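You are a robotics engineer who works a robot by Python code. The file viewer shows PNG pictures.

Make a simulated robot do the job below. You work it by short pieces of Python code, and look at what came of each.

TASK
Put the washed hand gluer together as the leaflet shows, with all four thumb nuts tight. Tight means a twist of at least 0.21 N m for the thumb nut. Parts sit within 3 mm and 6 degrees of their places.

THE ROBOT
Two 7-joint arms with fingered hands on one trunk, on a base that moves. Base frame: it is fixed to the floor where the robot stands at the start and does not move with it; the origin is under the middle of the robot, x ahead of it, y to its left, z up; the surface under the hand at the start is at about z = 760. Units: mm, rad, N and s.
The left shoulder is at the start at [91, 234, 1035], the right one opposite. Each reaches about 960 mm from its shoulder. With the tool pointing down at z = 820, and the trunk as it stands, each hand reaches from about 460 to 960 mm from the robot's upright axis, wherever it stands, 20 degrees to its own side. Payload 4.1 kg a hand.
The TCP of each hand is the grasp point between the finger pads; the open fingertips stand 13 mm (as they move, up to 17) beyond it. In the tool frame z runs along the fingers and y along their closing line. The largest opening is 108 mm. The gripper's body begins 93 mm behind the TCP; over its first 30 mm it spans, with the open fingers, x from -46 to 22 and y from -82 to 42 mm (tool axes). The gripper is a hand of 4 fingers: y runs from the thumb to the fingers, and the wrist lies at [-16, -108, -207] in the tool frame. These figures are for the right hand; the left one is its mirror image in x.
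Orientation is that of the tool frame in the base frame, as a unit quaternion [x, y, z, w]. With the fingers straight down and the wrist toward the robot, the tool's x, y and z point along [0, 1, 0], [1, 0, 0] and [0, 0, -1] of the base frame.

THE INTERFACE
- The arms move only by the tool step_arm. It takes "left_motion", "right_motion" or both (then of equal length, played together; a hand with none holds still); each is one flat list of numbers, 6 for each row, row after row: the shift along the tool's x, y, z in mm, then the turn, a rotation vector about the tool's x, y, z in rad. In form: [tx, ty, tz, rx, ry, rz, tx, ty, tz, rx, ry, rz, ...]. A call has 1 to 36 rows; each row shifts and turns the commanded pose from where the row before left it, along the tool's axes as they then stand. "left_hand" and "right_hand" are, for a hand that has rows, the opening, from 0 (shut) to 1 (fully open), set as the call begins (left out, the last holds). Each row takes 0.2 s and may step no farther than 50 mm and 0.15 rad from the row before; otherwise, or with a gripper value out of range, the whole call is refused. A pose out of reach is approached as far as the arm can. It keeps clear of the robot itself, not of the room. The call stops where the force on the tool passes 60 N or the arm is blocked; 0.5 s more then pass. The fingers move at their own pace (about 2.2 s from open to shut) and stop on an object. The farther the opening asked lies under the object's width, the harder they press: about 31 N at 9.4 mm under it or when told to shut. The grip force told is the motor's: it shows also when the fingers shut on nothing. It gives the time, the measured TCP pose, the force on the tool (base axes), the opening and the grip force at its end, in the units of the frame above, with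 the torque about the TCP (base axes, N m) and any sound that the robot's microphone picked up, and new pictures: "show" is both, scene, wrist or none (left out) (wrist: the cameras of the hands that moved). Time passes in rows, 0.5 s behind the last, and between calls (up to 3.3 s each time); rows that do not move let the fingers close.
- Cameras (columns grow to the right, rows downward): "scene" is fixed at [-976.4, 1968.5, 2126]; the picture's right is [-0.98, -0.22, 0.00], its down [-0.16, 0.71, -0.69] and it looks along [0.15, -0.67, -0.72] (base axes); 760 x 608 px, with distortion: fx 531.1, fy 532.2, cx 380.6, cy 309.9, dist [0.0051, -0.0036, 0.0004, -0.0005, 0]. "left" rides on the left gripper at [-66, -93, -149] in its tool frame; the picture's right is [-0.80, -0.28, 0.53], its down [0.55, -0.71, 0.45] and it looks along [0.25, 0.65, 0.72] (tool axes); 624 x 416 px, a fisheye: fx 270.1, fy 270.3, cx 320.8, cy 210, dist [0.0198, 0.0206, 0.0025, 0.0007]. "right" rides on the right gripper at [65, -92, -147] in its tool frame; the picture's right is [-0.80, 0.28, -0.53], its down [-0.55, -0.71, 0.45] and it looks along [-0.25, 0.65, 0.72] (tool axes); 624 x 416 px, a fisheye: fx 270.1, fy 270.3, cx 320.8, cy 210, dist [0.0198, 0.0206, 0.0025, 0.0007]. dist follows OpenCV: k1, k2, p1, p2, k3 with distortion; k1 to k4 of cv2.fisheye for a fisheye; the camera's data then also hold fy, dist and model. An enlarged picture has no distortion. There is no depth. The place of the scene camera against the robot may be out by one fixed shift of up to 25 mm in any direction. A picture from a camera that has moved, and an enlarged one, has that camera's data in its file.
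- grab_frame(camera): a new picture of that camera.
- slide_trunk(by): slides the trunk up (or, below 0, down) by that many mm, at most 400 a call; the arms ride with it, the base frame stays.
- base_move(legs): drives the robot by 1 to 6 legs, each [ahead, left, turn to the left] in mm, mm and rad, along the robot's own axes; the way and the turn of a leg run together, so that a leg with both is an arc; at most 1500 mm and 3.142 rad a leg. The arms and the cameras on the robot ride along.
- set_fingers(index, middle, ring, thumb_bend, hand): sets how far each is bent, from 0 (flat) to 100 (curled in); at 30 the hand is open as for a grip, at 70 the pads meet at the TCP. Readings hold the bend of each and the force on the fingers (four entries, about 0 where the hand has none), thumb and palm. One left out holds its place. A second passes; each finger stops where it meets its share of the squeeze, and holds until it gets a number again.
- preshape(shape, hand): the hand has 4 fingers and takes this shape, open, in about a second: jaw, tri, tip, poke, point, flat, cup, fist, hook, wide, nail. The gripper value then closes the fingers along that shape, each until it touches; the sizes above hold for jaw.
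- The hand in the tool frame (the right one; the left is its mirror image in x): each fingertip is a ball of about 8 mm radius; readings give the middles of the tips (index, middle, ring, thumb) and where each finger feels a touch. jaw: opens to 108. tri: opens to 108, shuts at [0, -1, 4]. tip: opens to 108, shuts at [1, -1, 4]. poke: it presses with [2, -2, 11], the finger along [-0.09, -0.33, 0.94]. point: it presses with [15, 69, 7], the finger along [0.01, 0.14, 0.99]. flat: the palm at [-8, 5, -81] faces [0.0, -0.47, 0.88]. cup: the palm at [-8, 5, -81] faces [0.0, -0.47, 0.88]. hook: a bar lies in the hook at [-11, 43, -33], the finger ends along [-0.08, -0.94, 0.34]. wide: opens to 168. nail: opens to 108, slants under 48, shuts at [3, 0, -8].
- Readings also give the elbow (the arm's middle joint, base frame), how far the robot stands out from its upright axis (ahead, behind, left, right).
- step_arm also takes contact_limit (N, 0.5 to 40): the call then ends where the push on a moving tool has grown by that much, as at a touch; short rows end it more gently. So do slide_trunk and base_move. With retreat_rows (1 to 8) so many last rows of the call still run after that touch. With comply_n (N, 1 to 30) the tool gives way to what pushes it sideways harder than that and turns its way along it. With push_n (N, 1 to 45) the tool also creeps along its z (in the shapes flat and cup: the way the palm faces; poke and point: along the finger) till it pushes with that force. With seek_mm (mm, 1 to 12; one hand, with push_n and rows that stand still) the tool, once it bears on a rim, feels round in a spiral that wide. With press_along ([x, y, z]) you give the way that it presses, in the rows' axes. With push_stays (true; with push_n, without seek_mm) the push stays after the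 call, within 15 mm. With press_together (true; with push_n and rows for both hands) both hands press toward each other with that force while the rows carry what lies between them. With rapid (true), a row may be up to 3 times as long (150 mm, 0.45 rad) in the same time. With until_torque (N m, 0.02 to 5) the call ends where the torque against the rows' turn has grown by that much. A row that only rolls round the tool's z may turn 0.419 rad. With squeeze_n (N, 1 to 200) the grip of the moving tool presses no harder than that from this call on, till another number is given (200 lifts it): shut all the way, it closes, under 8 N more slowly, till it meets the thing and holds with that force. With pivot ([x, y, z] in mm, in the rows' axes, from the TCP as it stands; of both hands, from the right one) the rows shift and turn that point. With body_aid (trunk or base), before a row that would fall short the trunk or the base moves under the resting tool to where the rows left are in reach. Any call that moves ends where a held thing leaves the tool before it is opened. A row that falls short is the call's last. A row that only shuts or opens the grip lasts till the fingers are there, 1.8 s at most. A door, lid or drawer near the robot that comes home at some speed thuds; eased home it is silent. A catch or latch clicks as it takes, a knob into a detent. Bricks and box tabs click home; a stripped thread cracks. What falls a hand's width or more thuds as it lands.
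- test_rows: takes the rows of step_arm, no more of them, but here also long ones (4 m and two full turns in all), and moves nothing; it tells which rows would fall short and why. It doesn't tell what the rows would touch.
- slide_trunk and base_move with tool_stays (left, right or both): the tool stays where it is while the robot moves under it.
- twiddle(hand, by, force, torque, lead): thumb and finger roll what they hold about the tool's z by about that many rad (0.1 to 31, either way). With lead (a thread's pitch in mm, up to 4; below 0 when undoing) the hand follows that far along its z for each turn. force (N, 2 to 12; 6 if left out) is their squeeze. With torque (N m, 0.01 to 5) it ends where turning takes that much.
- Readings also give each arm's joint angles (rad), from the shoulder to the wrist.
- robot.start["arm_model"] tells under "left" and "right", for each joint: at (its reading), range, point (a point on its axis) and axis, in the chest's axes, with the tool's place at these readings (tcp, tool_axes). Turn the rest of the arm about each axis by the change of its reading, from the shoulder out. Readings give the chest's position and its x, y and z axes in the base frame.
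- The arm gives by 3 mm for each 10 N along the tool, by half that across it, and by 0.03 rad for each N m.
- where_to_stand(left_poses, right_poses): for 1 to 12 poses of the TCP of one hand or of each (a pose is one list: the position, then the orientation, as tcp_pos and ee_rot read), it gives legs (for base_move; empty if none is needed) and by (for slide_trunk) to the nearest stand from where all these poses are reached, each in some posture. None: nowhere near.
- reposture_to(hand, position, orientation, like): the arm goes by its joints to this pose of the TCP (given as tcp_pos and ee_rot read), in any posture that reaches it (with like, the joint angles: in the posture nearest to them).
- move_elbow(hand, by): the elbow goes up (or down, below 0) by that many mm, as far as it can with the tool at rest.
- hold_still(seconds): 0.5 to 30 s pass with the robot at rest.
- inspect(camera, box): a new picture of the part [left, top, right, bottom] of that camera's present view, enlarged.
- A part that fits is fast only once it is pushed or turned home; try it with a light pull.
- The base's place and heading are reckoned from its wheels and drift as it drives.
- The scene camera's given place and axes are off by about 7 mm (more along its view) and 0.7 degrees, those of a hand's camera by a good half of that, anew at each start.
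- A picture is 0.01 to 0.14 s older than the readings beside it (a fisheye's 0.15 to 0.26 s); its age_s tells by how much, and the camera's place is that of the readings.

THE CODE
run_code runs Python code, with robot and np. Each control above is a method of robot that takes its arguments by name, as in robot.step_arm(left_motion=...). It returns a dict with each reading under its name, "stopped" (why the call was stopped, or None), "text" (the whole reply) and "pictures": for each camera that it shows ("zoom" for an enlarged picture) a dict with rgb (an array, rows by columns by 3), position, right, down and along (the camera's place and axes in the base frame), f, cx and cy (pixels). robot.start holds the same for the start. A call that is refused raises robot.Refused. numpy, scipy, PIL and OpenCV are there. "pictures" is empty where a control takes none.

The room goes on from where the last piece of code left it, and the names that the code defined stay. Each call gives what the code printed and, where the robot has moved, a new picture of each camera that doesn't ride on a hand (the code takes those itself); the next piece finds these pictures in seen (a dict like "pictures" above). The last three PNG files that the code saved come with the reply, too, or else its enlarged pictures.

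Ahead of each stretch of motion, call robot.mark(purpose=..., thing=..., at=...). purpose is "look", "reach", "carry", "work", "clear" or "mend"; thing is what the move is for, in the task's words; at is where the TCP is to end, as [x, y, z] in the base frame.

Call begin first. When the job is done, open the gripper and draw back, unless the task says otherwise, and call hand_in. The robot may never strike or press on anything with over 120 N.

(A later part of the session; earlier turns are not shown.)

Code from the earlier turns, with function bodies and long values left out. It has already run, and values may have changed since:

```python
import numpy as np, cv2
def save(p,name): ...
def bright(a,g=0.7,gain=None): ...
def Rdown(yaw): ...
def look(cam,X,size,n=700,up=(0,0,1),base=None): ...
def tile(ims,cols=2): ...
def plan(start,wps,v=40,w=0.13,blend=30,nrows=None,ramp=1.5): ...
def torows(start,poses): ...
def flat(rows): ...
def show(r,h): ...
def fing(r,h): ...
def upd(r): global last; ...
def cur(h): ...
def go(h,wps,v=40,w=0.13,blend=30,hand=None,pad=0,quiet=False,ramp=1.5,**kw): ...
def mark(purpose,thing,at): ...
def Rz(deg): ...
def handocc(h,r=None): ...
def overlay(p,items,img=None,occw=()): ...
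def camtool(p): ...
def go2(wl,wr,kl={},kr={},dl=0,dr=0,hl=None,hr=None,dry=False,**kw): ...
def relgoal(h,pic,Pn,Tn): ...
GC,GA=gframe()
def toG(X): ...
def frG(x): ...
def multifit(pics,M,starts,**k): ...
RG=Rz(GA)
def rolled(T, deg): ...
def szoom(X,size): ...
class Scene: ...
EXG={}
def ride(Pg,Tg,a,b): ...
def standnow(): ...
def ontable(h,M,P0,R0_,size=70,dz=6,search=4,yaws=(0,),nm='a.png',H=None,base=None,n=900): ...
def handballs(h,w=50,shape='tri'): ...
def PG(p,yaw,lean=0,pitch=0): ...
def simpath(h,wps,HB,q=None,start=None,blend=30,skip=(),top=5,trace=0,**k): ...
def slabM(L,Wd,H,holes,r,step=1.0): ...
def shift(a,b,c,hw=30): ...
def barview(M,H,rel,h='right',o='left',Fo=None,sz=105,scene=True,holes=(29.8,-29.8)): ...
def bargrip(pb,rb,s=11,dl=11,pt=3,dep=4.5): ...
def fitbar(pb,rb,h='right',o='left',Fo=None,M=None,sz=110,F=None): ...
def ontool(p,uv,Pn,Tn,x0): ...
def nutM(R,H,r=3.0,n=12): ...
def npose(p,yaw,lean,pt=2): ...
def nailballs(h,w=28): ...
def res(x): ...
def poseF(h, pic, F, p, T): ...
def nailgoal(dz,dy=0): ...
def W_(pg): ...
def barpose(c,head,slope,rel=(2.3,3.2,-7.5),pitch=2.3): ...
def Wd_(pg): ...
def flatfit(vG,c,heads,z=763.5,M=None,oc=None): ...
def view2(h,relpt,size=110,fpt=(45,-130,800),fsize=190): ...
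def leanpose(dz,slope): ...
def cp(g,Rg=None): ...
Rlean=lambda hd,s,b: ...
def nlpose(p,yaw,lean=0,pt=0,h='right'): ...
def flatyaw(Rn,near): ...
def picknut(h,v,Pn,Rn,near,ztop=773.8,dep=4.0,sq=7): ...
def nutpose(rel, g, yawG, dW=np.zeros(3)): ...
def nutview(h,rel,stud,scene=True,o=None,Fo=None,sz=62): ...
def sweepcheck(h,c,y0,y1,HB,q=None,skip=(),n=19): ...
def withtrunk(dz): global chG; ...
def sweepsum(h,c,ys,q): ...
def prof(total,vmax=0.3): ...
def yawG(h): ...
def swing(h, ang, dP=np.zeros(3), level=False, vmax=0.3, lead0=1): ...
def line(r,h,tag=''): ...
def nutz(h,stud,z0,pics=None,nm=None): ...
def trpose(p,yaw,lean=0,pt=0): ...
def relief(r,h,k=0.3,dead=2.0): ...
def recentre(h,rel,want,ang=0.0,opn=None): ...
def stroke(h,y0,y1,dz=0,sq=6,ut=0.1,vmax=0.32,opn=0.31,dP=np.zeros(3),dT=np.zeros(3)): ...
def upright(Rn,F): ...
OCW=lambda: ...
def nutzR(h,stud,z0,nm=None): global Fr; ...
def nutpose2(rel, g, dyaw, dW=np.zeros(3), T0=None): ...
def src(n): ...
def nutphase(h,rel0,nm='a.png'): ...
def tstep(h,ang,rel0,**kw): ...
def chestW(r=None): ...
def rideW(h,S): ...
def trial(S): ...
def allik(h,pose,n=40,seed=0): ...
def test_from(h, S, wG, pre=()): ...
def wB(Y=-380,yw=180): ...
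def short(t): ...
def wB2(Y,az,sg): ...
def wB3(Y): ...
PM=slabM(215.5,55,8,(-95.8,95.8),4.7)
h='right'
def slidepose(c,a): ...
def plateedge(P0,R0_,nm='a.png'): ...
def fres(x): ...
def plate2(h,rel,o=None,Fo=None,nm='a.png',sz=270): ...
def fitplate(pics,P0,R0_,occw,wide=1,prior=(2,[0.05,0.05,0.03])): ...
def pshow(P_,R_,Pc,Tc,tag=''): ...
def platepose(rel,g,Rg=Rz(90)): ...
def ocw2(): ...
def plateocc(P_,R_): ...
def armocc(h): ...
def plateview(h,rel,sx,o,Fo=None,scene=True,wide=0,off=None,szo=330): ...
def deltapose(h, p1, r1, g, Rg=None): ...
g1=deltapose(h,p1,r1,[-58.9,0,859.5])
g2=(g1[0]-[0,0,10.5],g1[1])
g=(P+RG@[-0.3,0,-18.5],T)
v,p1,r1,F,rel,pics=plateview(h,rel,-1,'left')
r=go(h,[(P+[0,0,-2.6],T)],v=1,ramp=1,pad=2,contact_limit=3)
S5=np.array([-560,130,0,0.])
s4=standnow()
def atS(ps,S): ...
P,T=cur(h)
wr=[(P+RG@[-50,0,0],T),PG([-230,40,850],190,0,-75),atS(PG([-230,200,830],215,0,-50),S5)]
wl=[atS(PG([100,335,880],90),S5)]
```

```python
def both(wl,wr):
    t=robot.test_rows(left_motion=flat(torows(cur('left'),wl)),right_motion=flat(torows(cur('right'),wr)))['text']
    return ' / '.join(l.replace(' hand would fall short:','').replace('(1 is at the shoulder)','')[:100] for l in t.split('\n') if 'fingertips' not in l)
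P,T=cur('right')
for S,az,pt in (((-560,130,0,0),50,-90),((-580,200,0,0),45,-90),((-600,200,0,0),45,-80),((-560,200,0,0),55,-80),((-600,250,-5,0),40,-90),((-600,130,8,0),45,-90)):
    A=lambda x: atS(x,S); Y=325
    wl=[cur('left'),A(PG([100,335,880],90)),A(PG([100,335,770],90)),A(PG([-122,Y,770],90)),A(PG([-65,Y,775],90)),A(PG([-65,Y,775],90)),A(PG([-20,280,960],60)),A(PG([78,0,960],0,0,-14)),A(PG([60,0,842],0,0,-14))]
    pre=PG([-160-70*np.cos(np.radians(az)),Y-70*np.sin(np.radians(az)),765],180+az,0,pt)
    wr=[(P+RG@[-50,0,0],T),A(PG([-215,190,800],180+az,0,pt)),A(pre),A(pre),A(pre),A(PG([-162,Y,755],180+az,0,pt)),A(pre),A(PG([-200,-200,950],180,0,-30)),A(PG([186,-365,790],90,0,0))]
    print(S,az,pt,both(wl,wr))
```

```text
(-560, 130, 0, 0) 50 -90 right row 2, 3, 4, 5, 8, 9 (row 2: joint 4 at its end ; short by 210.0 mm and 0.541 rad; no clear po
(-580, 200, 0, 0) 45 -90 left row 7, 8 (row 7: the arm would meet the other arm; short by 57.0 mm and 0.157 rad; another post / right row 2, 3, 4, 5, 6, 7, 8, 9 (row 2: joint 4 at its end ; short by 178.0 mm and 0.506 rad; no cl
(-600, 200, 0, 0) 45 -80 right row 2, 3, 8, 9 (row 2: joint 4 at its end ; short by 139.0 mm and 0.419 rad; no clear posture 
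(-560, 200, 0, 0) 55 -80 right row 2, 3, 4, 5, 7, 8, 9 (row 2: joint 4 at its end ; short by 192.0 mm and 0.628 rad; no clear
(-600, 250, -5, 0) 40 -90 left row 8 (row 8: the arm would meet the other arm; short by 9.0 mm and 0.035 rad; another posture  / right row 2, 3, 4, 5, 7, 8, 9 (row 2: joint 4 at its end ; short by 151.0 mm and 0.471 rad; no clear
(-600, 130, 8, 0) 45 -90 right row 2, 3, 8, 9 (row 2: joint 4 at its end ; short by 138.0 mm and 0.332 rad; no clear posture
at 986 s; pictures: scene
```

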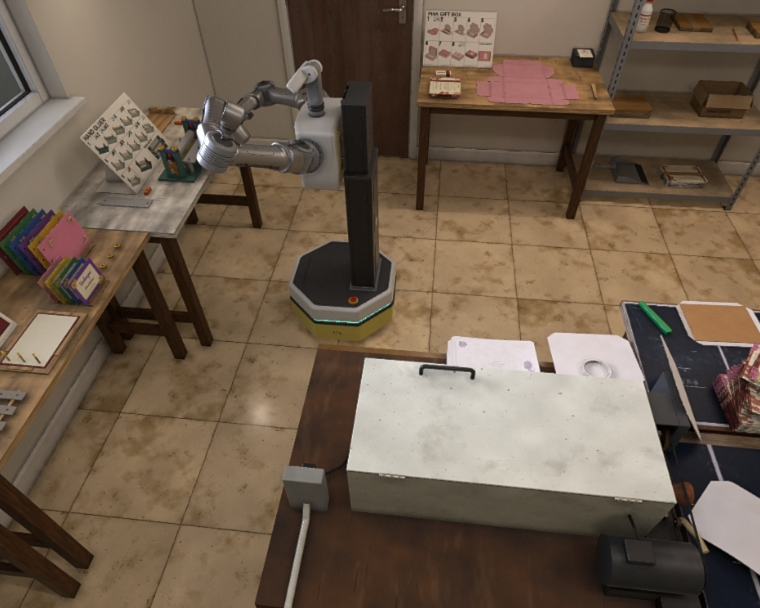

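```python
P,T=cur('right'); Y=330
for X0,ln,az,pt in ((72,0,35,-90),(66,6,35,-90),(66,6,20,-90),(66,10,45,-80)):
    wl=[cur('left'),PG([X0,335,830],90,ln),PG([X0,335,770],90,ln),PG([X0-222,Y,770],90,ln),PG([-65,Y,775],90,8),PG([-65,Y,775],90,8),PG([-65,Y,850],90),PG([-100,200,970],45),PG([-100,-60,970],0,0,-14)]
    pre=PG([-160-70*np.cos(np.radians(az)),Y-70*np.sin(np.radians(az)),765],180+az,0,pt); wait=PG([-200,0,833],190,0,-90)
    wr=[(P+RG@[-50,0,0],T),wait,wait,wait,pre,PG([-162,Y,755],180+az,0,pt),pre,PG([-200,-100,850],180,0,-60),PG([-50,-365,900],120,0,0)]
    print(X0,ln,az,pt,both(wl,wr))
print(np.round(RG.T@PG([0,0,0],90,10)[1],2))
```

```text
72 0 35 -90 left row 3 (row 3: joint 4, 5 at its end ; short by 10.0 mm and 0.0 rad; another posture of the arm  / right row 9 (row 9: joint 6 at its end ; short by 30.0 mm and 0.14 rad; no clear posture reaches the
66 6 35 -90 right row 9 (row 9: joint 6 at its end ; short by 30.0 mm and 0.14 rad; no clear posture reaches the
66 6 20 -90 right row 9 (row 9: joint 6 at its end ; short by 29.0 mm and 0.14 rad; no clear posture reaches the
66 10 45 -80 right row 9 (row 9: joint 6 at its end ; short by 30.0 mm and 0.14 rad; no clear posture reaches the
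[[-0.98  0.    0.17]
 [ 0.    1.   -0.  ]
 [-0.17  0.   -0.98]]
at 986 s; pictures: scene
```

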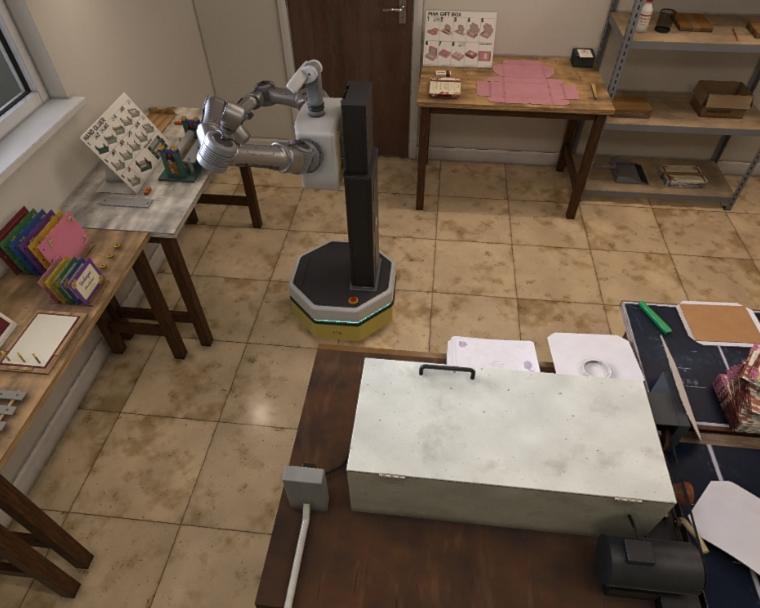

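```python
P,T=cur('right'); cL=np.array([154.2,335.3,764.3]); aL=0.4
wr=[(P+RG@[-48,0,0],T),PG([-225,150,780],205,0,-90)]
wl=[PG([0,335,900],70,8),PG([66,335,808],90+aL,8)]
simpath('left',wl,handballs('left',70,'tri'),top=3); simpath('right',wr,handballs('right',28,'tri'),top=3,blend=10,skip=('plateR',))
mark('reach','grey plate (back)',wl[-1][0])
r=go2(wl,wr,kl=dict(v=32,w=0.135,blend=50),kr=dict(v=18,w=0.06,blend=10,ramp=2.5),dr=3,hl=0.65,hr=0.27)
h='left'
v,Pp,Rp=ontable('left',PM,frG(cL),RG@Rz(aL),size=280,dz=4,search=5,n=1000)
a=look('right',frG([-58,0,830]),300,1000); save(bright(a['rgb']),'b.png')
```

```text
clear [(31.5, 'plateL', 10, [66, 335, 808]), (34.4, 'orangeL', 32, [66, 335, 808]), (36.2, 'table', 10, [66, 335, 808])] margin 0.16 err 0.0 [ 1.66  0.42 -1.71  0.56 -1.78  1.63 -1.08]
clear [(14.7, 'base', 13, [-81, -3, 831]), (17.2, 'table', 16, [-81, -3, 831]), (53.8, 'steel', 32, [-81, -3, 831])] margin 0.06 err 0.0 [ 1.1   0.66 -1.24  2.36 -2.8   1.53  1.39]
t 989.8 left P [448.7 304.1 813.3] yaw 96.61 z-axis [0.141, 0.014, -0.99] w 67.7 grip 0.0 F [0.1, 0.6, -0.3] M [0.03, 0.01, 0.03] | stopped: None
   > left joints allow a turn about the tool's z of: [1.92, -0.175]
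   > right joints allow a turn about the tool's z of: [4.538, -1.396]
   rows 19 err [-0.8   1.02  0.77] [-2.2 -2.8  1.3]
t 989.8 right P [179.8  85.8 784.5] yaw 0.00 z-axis [0.854, 0.52, 0.0] w 31.4 grip 0.0 F [0.3, 0.2, -0.5] M [-0.02, 0.0, 0.0] | stopped: None
   > left joints allow a turn about the tool's z of: [1.92, -0.175]
   > right joints allow a turn about the tool's z of: [4.538, -1.396]
   rows 19 err [-0.09 -2.26 -0.03] [ 0.  -0.   2.9]
best inliers 463/723
found [536.56 309.81 771.73] G [153.3 332.4 767.2] shift [-0.58 -2.98  2.9 ] yaw 6.66 in tool [-81.02  -3.65  54.74] pic-read [ 0.2 -0.8  1.3]
at 990 s; pictures: scene, a.png, b.png
```

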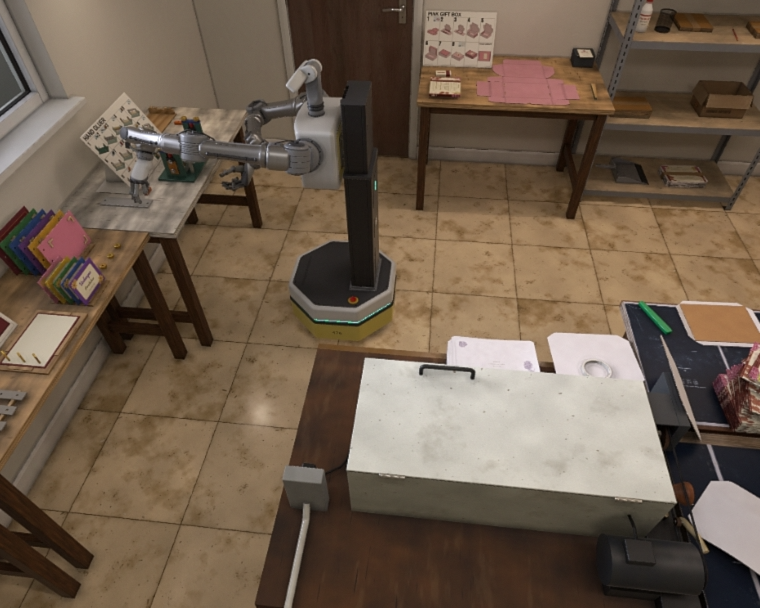

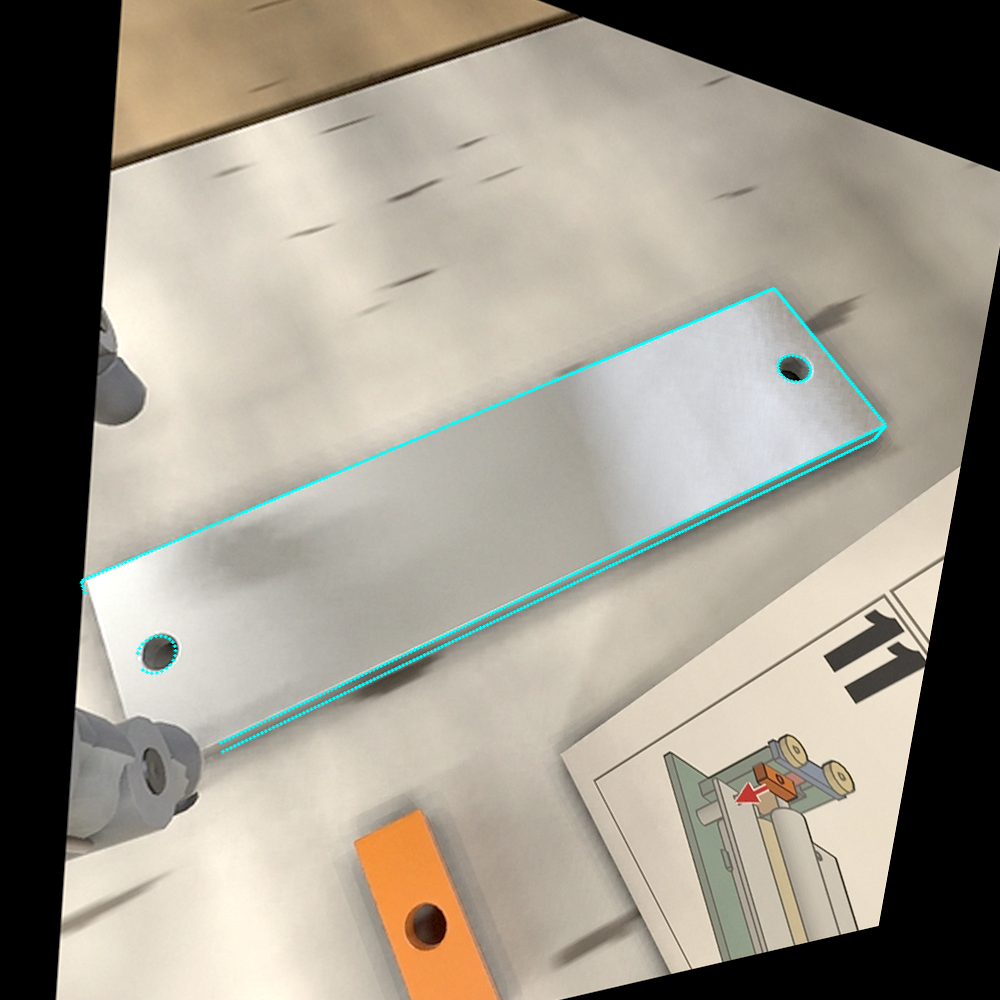

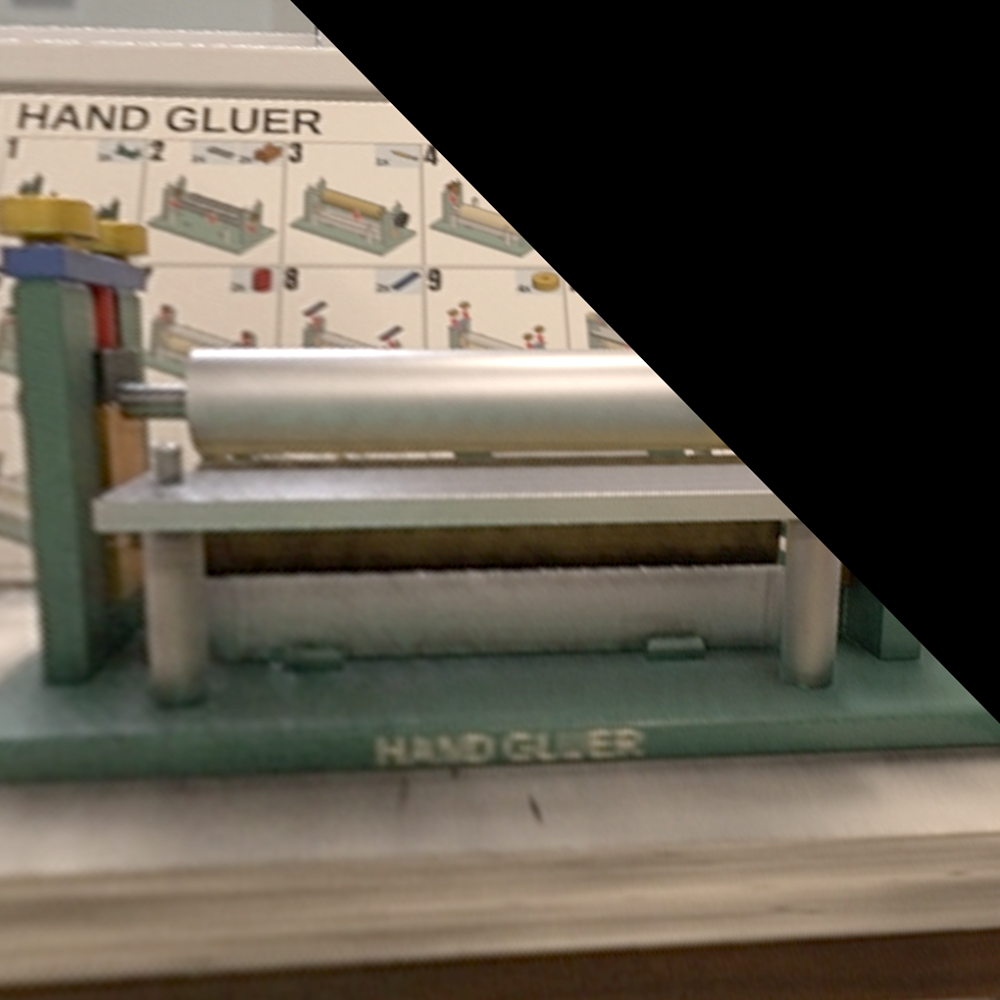

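```python
ya=np.degrees(np.arctan2(Rp[1,0],Rp[0,0])); Tn=rolled(Rdown(ya+90),7)
gB=relgoal(h,v,Pp+Rp@[-88,0.8,0]+[0,0,2.0],Tn); gA=(gB[0]+[0,0,16],gB[1])
print(short(robot.test_rows(left_motion=flat(torows(cur(h),[gA,gB])))['text']))
r=go(h,[gA],v=14,w=0.05,ramp=1,quiet=True); r=go(h,[gB],v=4,w=0.05,ramp=1,contact_limit=3,pad=1); fing(r,h)
v,Pp,Rp=ontable('left',PM,Pp,Rp,size=270,dz=4,search=4,n=1000)
```

```text
every row is in reach
t 992.9 left P [449.  302.2 775.5] yaw 96.63 z-axis [0.123, 0.017, -0.992] w 68.6 grip 0.0 F [0.2, -0.9, 2.2] M [0.07, 0.02, -0.01] | stopped: stopped in row 7 (left hand): the force on the tool changed by as much as was asked; the commanded pose now lies on the row's line, as far along as the tool got
   > left joints allow a turn about the tool's z of: [1.92, -0.175]
   > stopped in row 7 (left hand): the force on the tool changed by as much as was asked; the commanded pose now lies on the row's line, as far along as the tool got
   rows 7 err [-0.02  1.13  3.  ] [ 6.9 -0.1 -0.7]
   tips [[-9.8, 42.4, 4.0], [9.1, 41.9, 3.8], [27.2, -6.9, -60.6], [5.3, -42.8, 3.1]] ff [0.0, 1.7, 0.0, 0.1, 0.0, 0.0] bend [44.0, 44.0, 95.0, 45.0] q [1.613, 0.403, -1.7, 0.559, -1.801, 1.6, -1.058]
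best inliers 438/717
found [534.73 310.95 768.75] G [151.6 333.7 764.2] shift [-1.83  1.13 -2.98] yaw 6.72 in tool [-86.05  -0.71  16.77] pic-read [-1.2 -0.7 -0.6]
at 993 s; pictures: scene, a.png
```

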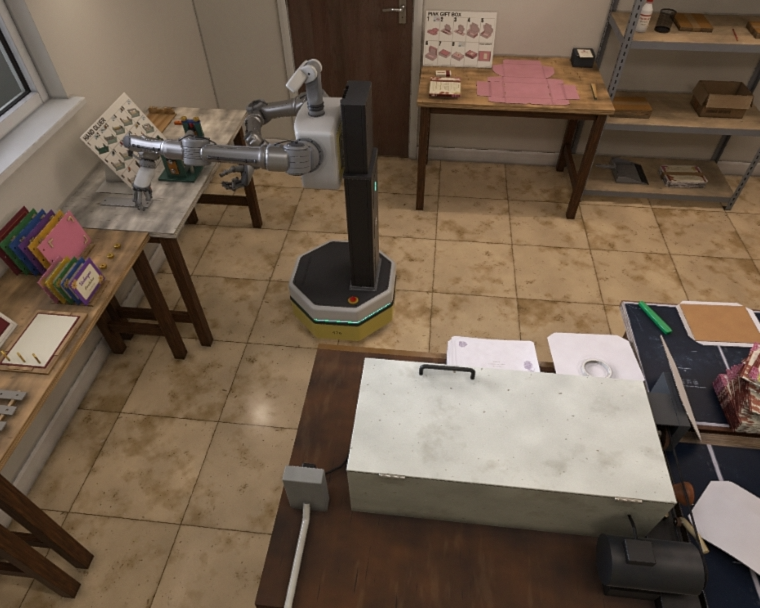

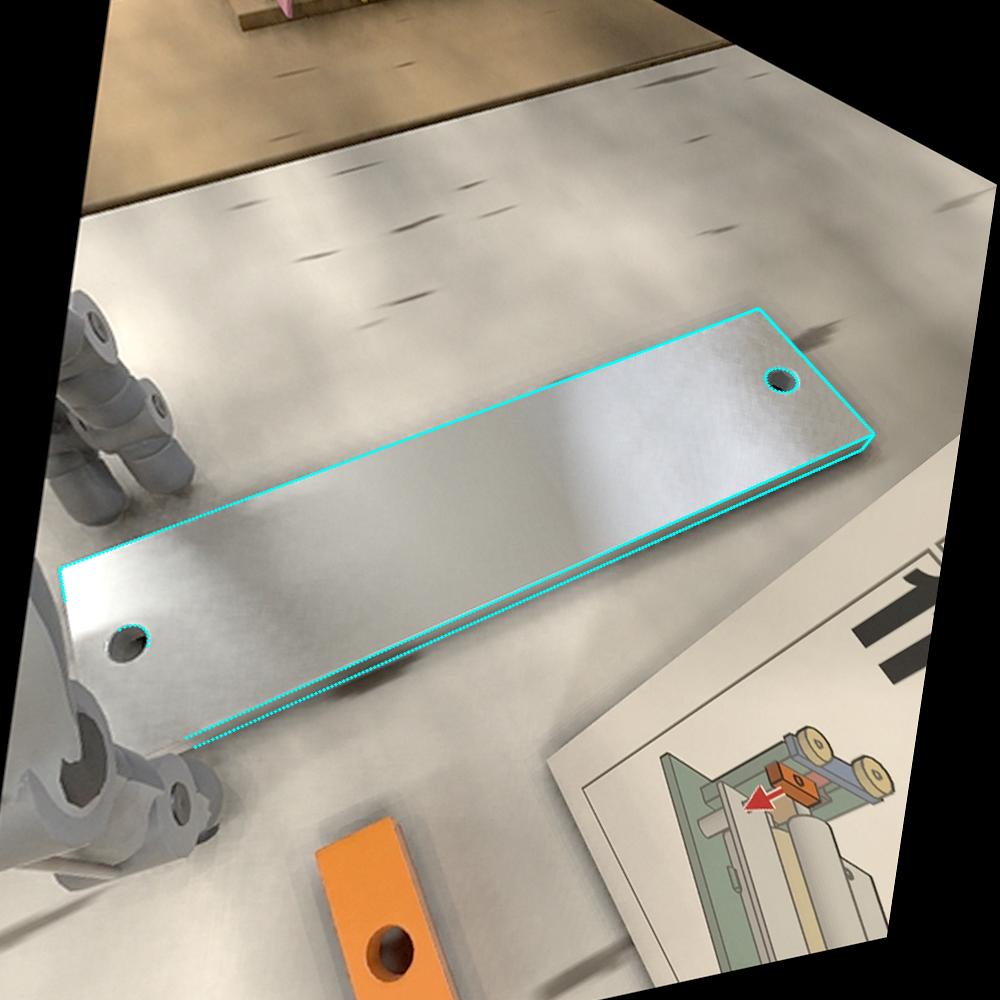

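```python
mark('work','grey plate (back)',cur(h)[0])
r=upd(robot.step_arm(left_motion=flat(np.zeros((1,6))),left_hand=0.0,squeeze_n=5)); show(r,h); fing(r,h); print(r['left_touch'])
P,T=cur(h); Pc,Tc=camtool(v); relP=(Tc.T@(Pp-Pc),Tc.T@Rp)
if r['left_width']<57 and r['left_width']>48:
    g=(P+RG@[-216,-4,0],T); mark('carry','grey plate (back)',g[0])
    r=go(h,[g],v=16,ramp=2.5,pad=1); fing(r,h); print(r['left_touch'])
    P1,T1=cur(h); v,Pp,Rp=ontable('left',PM,P1+T1@relP[0],T1@relP[1],size=270,dz=4,search=5,yaws=(0,-1,1),n=1000)
    a=look('right',frG([-100,331,765]),260,1000); save(bright(a['rgb']),'b.png')
```

```text
t 994.2 left P [448.9 302.6 775.5] yaw 96.63 z-axis [0.121, 0.017, -0.993] w 52.0 grip 4.9 F [0.0, 1.2, 2.0] M [0.03, 0.03, 0.03] | stopped: None
   > left joints allow a turn about the tool's z of: [1.92, -0.175]
   tips [[-8.7, 31.3, 3.8], [9.1, 31.8, 2.9], [27.2, -6.9, -60.6], [4.4, -36.9, 3.3]] ff [0.8, 1.7, 0.1, 0.1, 1.7, 0.0] bend [52.0, 52.0, 95.0, 50.0] q [1.613, 0.403, -1.7, 0.559, -1.801, 1.6, -1.058]
[[-9.1, 25.7, 8.8], [10.8, 28.4, 9.0], None, [3.6, -30.3, 5.9]]
t 997.9 left P [234.4 273.6 776.7] yaw 96.72 z-axis [0.125, 0.011, -0.992] w 42.5 grip 5.6 F [3.5, 0.5, 8.6] M [-0.16, -0.01, 0.07] | stopped: None
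   > left joints allow a turn about the tool's z of: [2.443, -3.665]
   rows 17 err [-0.11 -1.91  1.2 ] [-5.9 -4.3  1.6]
   tips [[-9.3, 25.0, 3.0], [9.2, 28.6, 3.0], [27.7, -5.8, -68.9], [2.4, -27.6, 2.3]] ff [1.8, 2.2, 0.0, 0.0, 8.3, 0.0] bend [57.0, 55.0, 100.0, 54.0] q [1.662, 0.782, -1.702, 1.658, -1.73, 1.751, -0.349]
[[-11.1, 26.1, 11.2], [4.9, 25.7, 11.9], None, [3.6, -27.8, 10.3]]
best inliers 325/664
found [320.73 280.43 773.66] G [-64.4 326.3 769.1] shift [-0.65 -2.69  2.77] yaw 6.30 in tool [-85.78  -4.06  15.71] pic-read [-0.6  0.7  1.6]
at 998 s; pictures: scene, a.png, b.png
```

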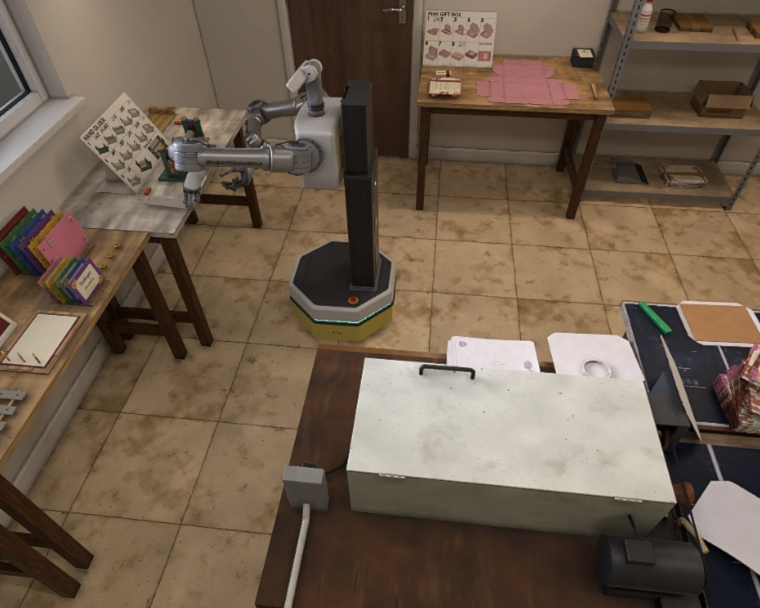

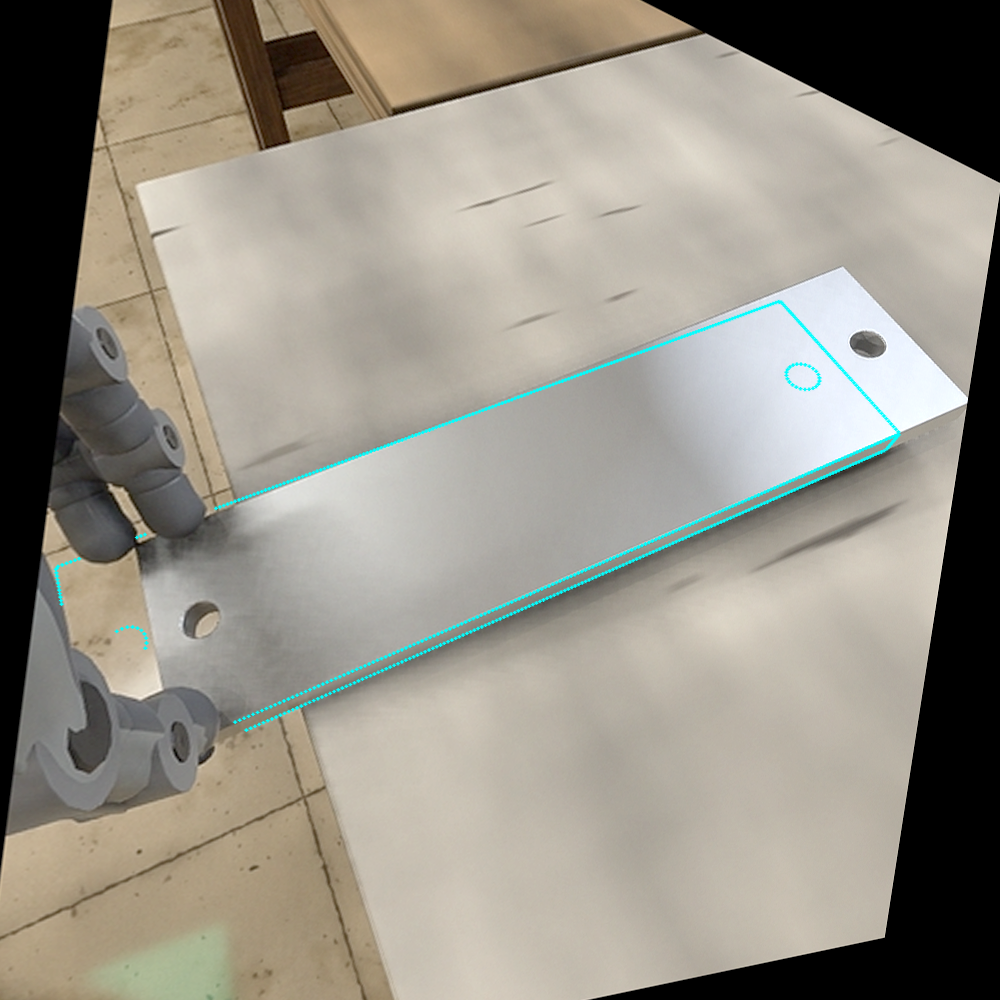

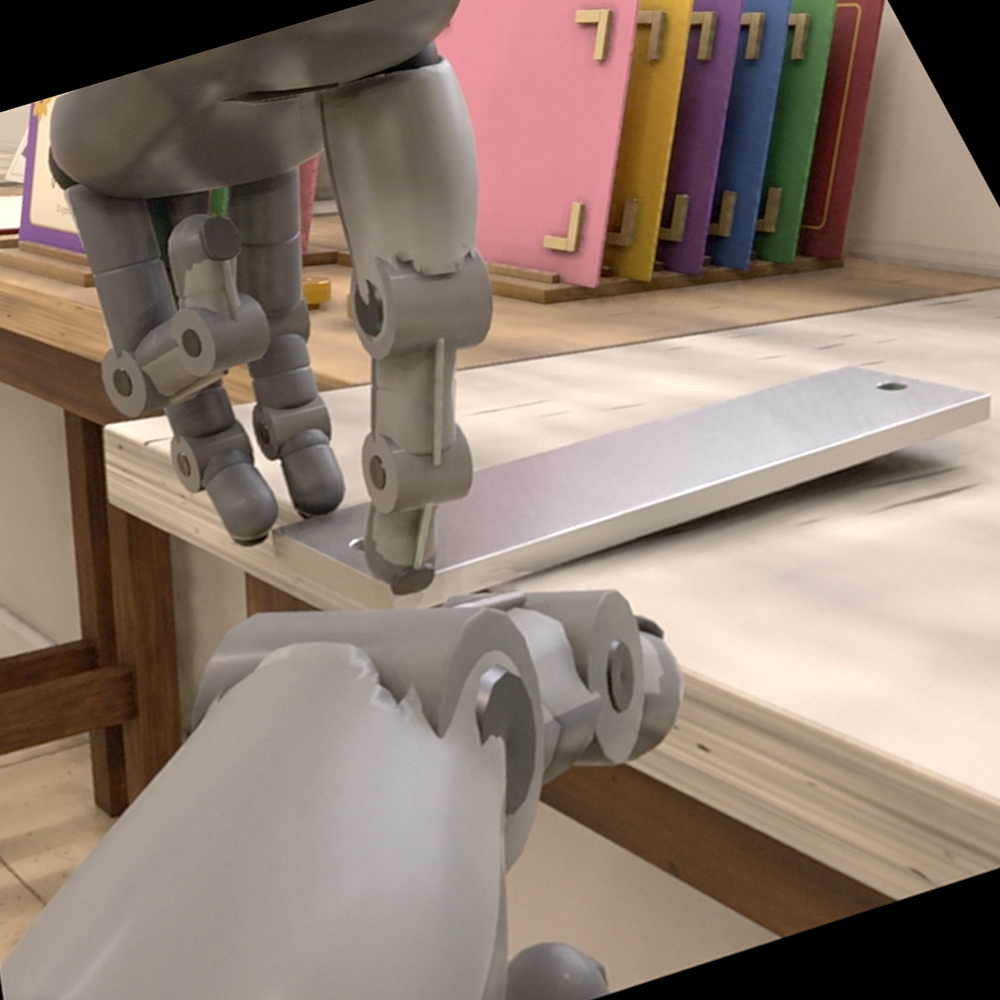

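```python
P,T=cur(h); mark('reach','grey plate (back)',frG([-46,331,800]))
r=upd(robot.step_arm(left_motion=flat(plan((P,T),[(P+[0,0,8],T)],v=2.5,ramp=1)),left_hand=0.44)); show(r,h)
v=look(h,frG([-46,330,762]),290,1000); Pc,Tc=camtool(v)
Pp,Rp=multifit(v,PM,[(frG([x,329,765]),RG@Rz(a_)) for x in (-50,-47,-44,-41) for a_ in (-1,0,1)],prior=(3,[0.004,0.004,0.03]),search=4,depth=2,occw=handocc(h)); print(toG(Pp),np.degrees(np.arctan2(Rp[1,0],Rp[0,0]))-GA)
save(overlay(v,[(PM,Pp,Rp)],occw=handocc(h)),'a.png')
a=look('right',frG([-100,331,765]),200,1000); save(overlay(a,[(PM,Pp,Rp)]),'b.png')
```

```text
t 999.7 left P [235.5 272.5 781.5] yaw 96.62 z-axis [0.123, 0.015, -0.992] w 47.8 grip 0.0 F [0.3, 0.1, -0.3] M [0.0, 0.01, 0.0] | stopped: None
   > left joints allow a turn about the tool's z of: [2.443, -3.665]
best inliers 490/761
[-46.21 323.74 765.56] -1.0885413547821807
at 1000 s; pictures: scene, a.png, b.png
```

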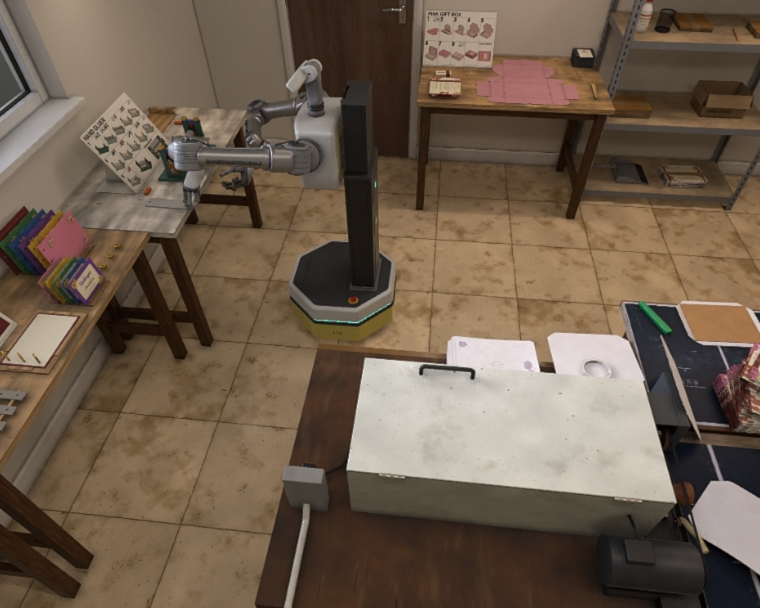

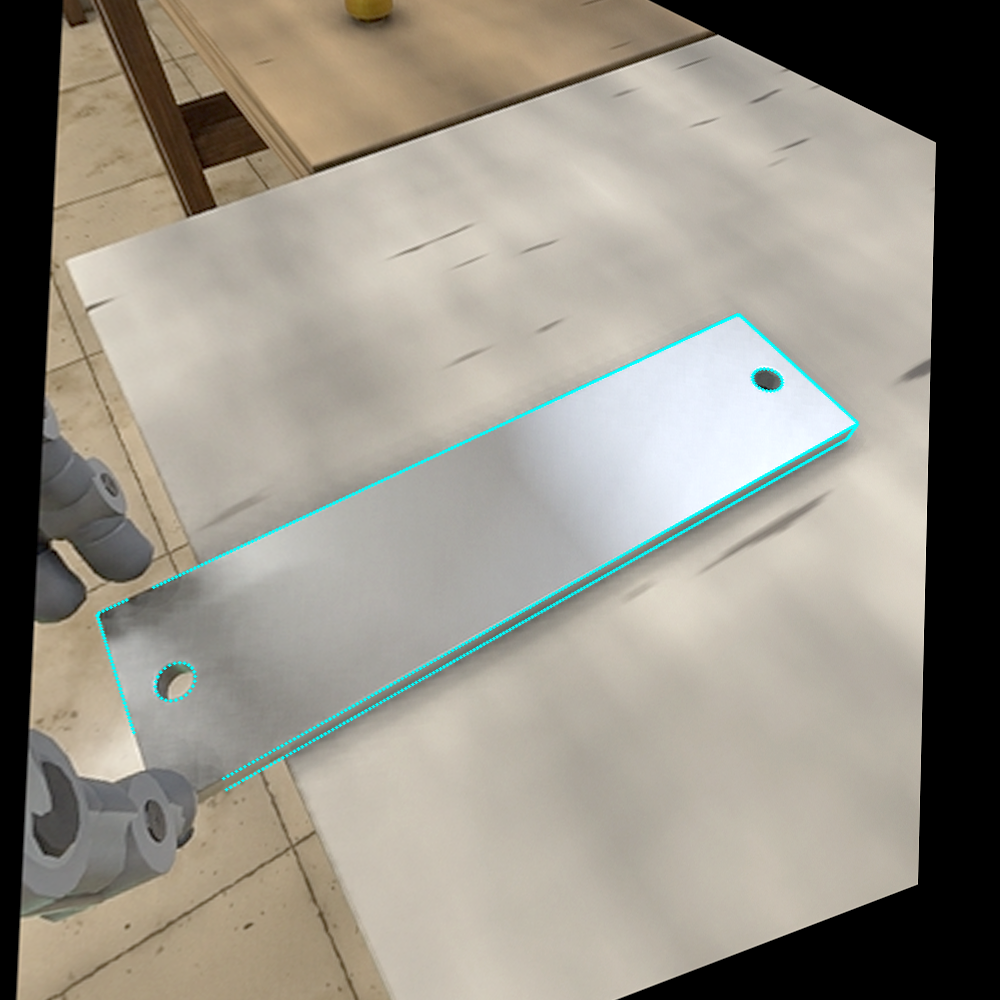

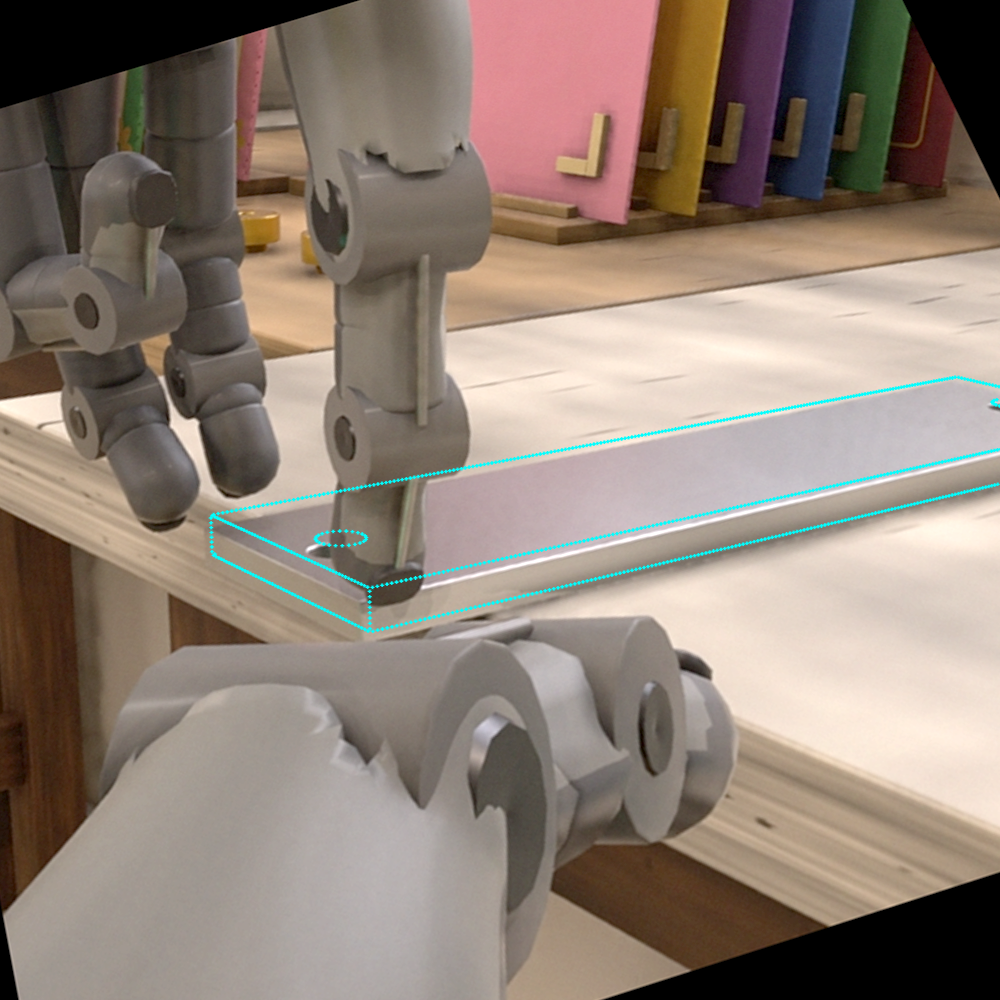

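```python
cL=np.array([-46.5,325.5,764.3]); aL=-1.1; EXG['plateL']=(cL-[0,0,4],Rz(aL),np.array([107.7,27.5,4]))
P,T=cur('left'); wl=[(P+[0,0,16],T),PG([cL[0]+3,cL[1],806],90+aL,-6)]
Tr=PG([0,0,0],200,0,-90)[1]; tipc=cL+Rz(aL)@[-97,0,0]
gR=(frG([tipc[0],tipc[1],764])-Tr@[0,0,3.8],Tr); gR0=(gR[0]-Tr@[0,0,14],Tr)
wr=[(gR[0]-Tr@[0,0,55],Tr),gR0]
simpath('left',wl,handballs('left',72,'tri'),top=2,skip=('plateL','table')); simpath('right',wr,handballs('right',31,'tri'),top=3,blend=20)
go2(wl,wr,kl=dict(v=20,w=0.06,blend=10),kr=dict(v=22,w=0.06,blend=20,ramp=2.5),dr=2,dry=True)
```

```text
clear [(63.4, 'nLB', 55, [-44, 325, 806]), (65.4, 'nLF', 55, [-83, 326, 801])] margin 0.18 err 0.0 [ 1.68  0.58 -1.7   0.99 -1.66  1.83 -0.97]
clear [(7.3, 'plateL', 0, [-162, 321, 764]), (13.9, 'table', 0, [-160, 321, 764]), (118.3, 'base', 0, [-219, 186, 776])] margin 0.00 err 0.8 [ 1.2   0.19 -1.23  1.78 -2.85  1.52  1.36]
14 every row is in reach
left fingertips at the last pose, as now bent (base frame): [[340.0, 326.0, 805.0], [322.0, 325.0, 807.0], [314.0, 285.0, 873.0], [334.0, 263.0, 808.0]]
right fingertips at the last pose, as now bent (base frame): [[227.0, 272.0, 746.0], [219.0, 288.0, 746.0], [153.0, 275.0, 776.0], [221.0, 280.0, 791.0]]
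at 1000 s; pictures: scene
```

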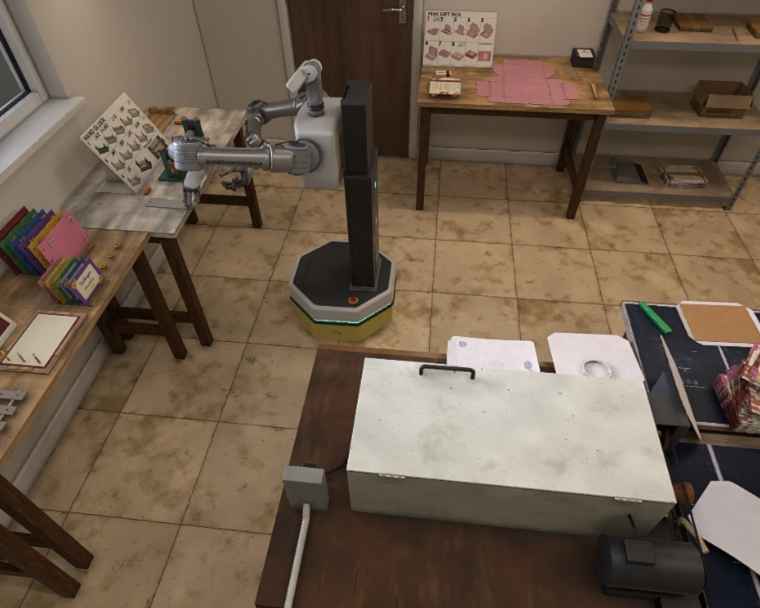

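```python
r=go2(wl,wr,kl=dict(v=20,w=0.06,blend=10),kr=dict(v=20,w=0.06,blend=20,ramp=3),dr=2,hl=0.66); fing(r,'right'); fing(r,'left')
vr=look('right',frG([-105,325,762]),190,1000); Pc,Tc=camtool(vr)
vl=look('left',frG([-20,325,762]),250,1000)
Pp,Rp=multifit(vl,PM,[(frG(cL),RG@Rz(aL))],prior=(2,[0.004,0.004,0.02]),search=4,depth=2,occw=handocc('left')); print('left cam',toG(Pp),np.degrees(np.arctan2(Rp[1,0],Rp[0,0]))-GA)
Pq,Rq=multifit(vr,PM,[(frG(cL),Rp)],prior=(1.5,[0.004,0.004,0.01]),search=4,depth=1,occw=handocc('right')+handocc('left')); print('right cam',toG(Pq),'end in R tool',np.round(Tc.T@(Pq+Rq@[-97,0,0]-Pc),1))
save(tile([overlay(vr,[(PM,Pq,Rq)],occw=handocc('right')),overlay(vl,[(PM,Pp,Rp)],occw=handocc('left'))]),'a.png')
sS=szoom(frG([-120,325,770]),160); save(bright(sS['rgb']),'b.png')
```

```text
t 1003.1 left P [340.5 283.  811.2] yaw 95.02 z-axis [-0.099, -0.014, -0.995] w 72.0 grip 0.1 F [-0.1, 0.3, -0.1] M [-0.01, 0.03, 0.06] | stopped: None
   > left joints allow a turn about the tool's z of: [1.92, -0.698]
   > right joints allow a turn about the tool's z of: [3.142, -1.571]
   rows 15 err [-1.14  1.08  0.67] [-5.  -4.8 -0.3]
t 1003.1 right P [224.7 267.4 768.2] yaw -122.03 z-axis [0.897, 0.442, -0.007] w 31.4 grip 0.1 F [-0.3, -0.6, -0.4] M [0.0, -0.01, 0.02] | stopped: None
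   > left joints allow a turn about the tool's z of: [1.92, -0.698]
   > right joints allow a turn about the tool's z of: [3.142, -1.571]
   rows 15 err [-1.33  2.11 -0.33] [-7.2  4.5  1.4]
   tips [[8.9, 22.0, 3.2], [-9.4, 22.1, 3.5], [-26.5, -8.2, -59.7], [-0.6, -22.6, 2.7]] ff [0.0, 0.0, 0.0, 0.1, 0.0, 0.0] bend [60.0, 59.0, 95.0, 58.0] q [1.379, 0.197, -1.388, 1.761, -2.726, 1.464, 1.557]
   tips [[-9.2, 42.5, 4.3], [8.9, 42.4, 4.3], [27.1, -8.5, -59.8], [5.0, -45.1, 3.0]] ff [0.0, 0.1, 0.1, 0.0, 0.0, 0.1] bend [43.0, 44.0, 95.0, 43.0] q [1.682, 0.602, -1.695, 1.023, -1.656, 1.822, -0.953]
best inliers 382/467
left cam [-47.47 324.38 764.88] -1.3551854052516275
best inliers 506/778
right cam [-44.9  327.02 764.18] end in R tool [ 2.7  0.6 19.5]
at 1003 s; pictures: scene, a.png, b.png
```

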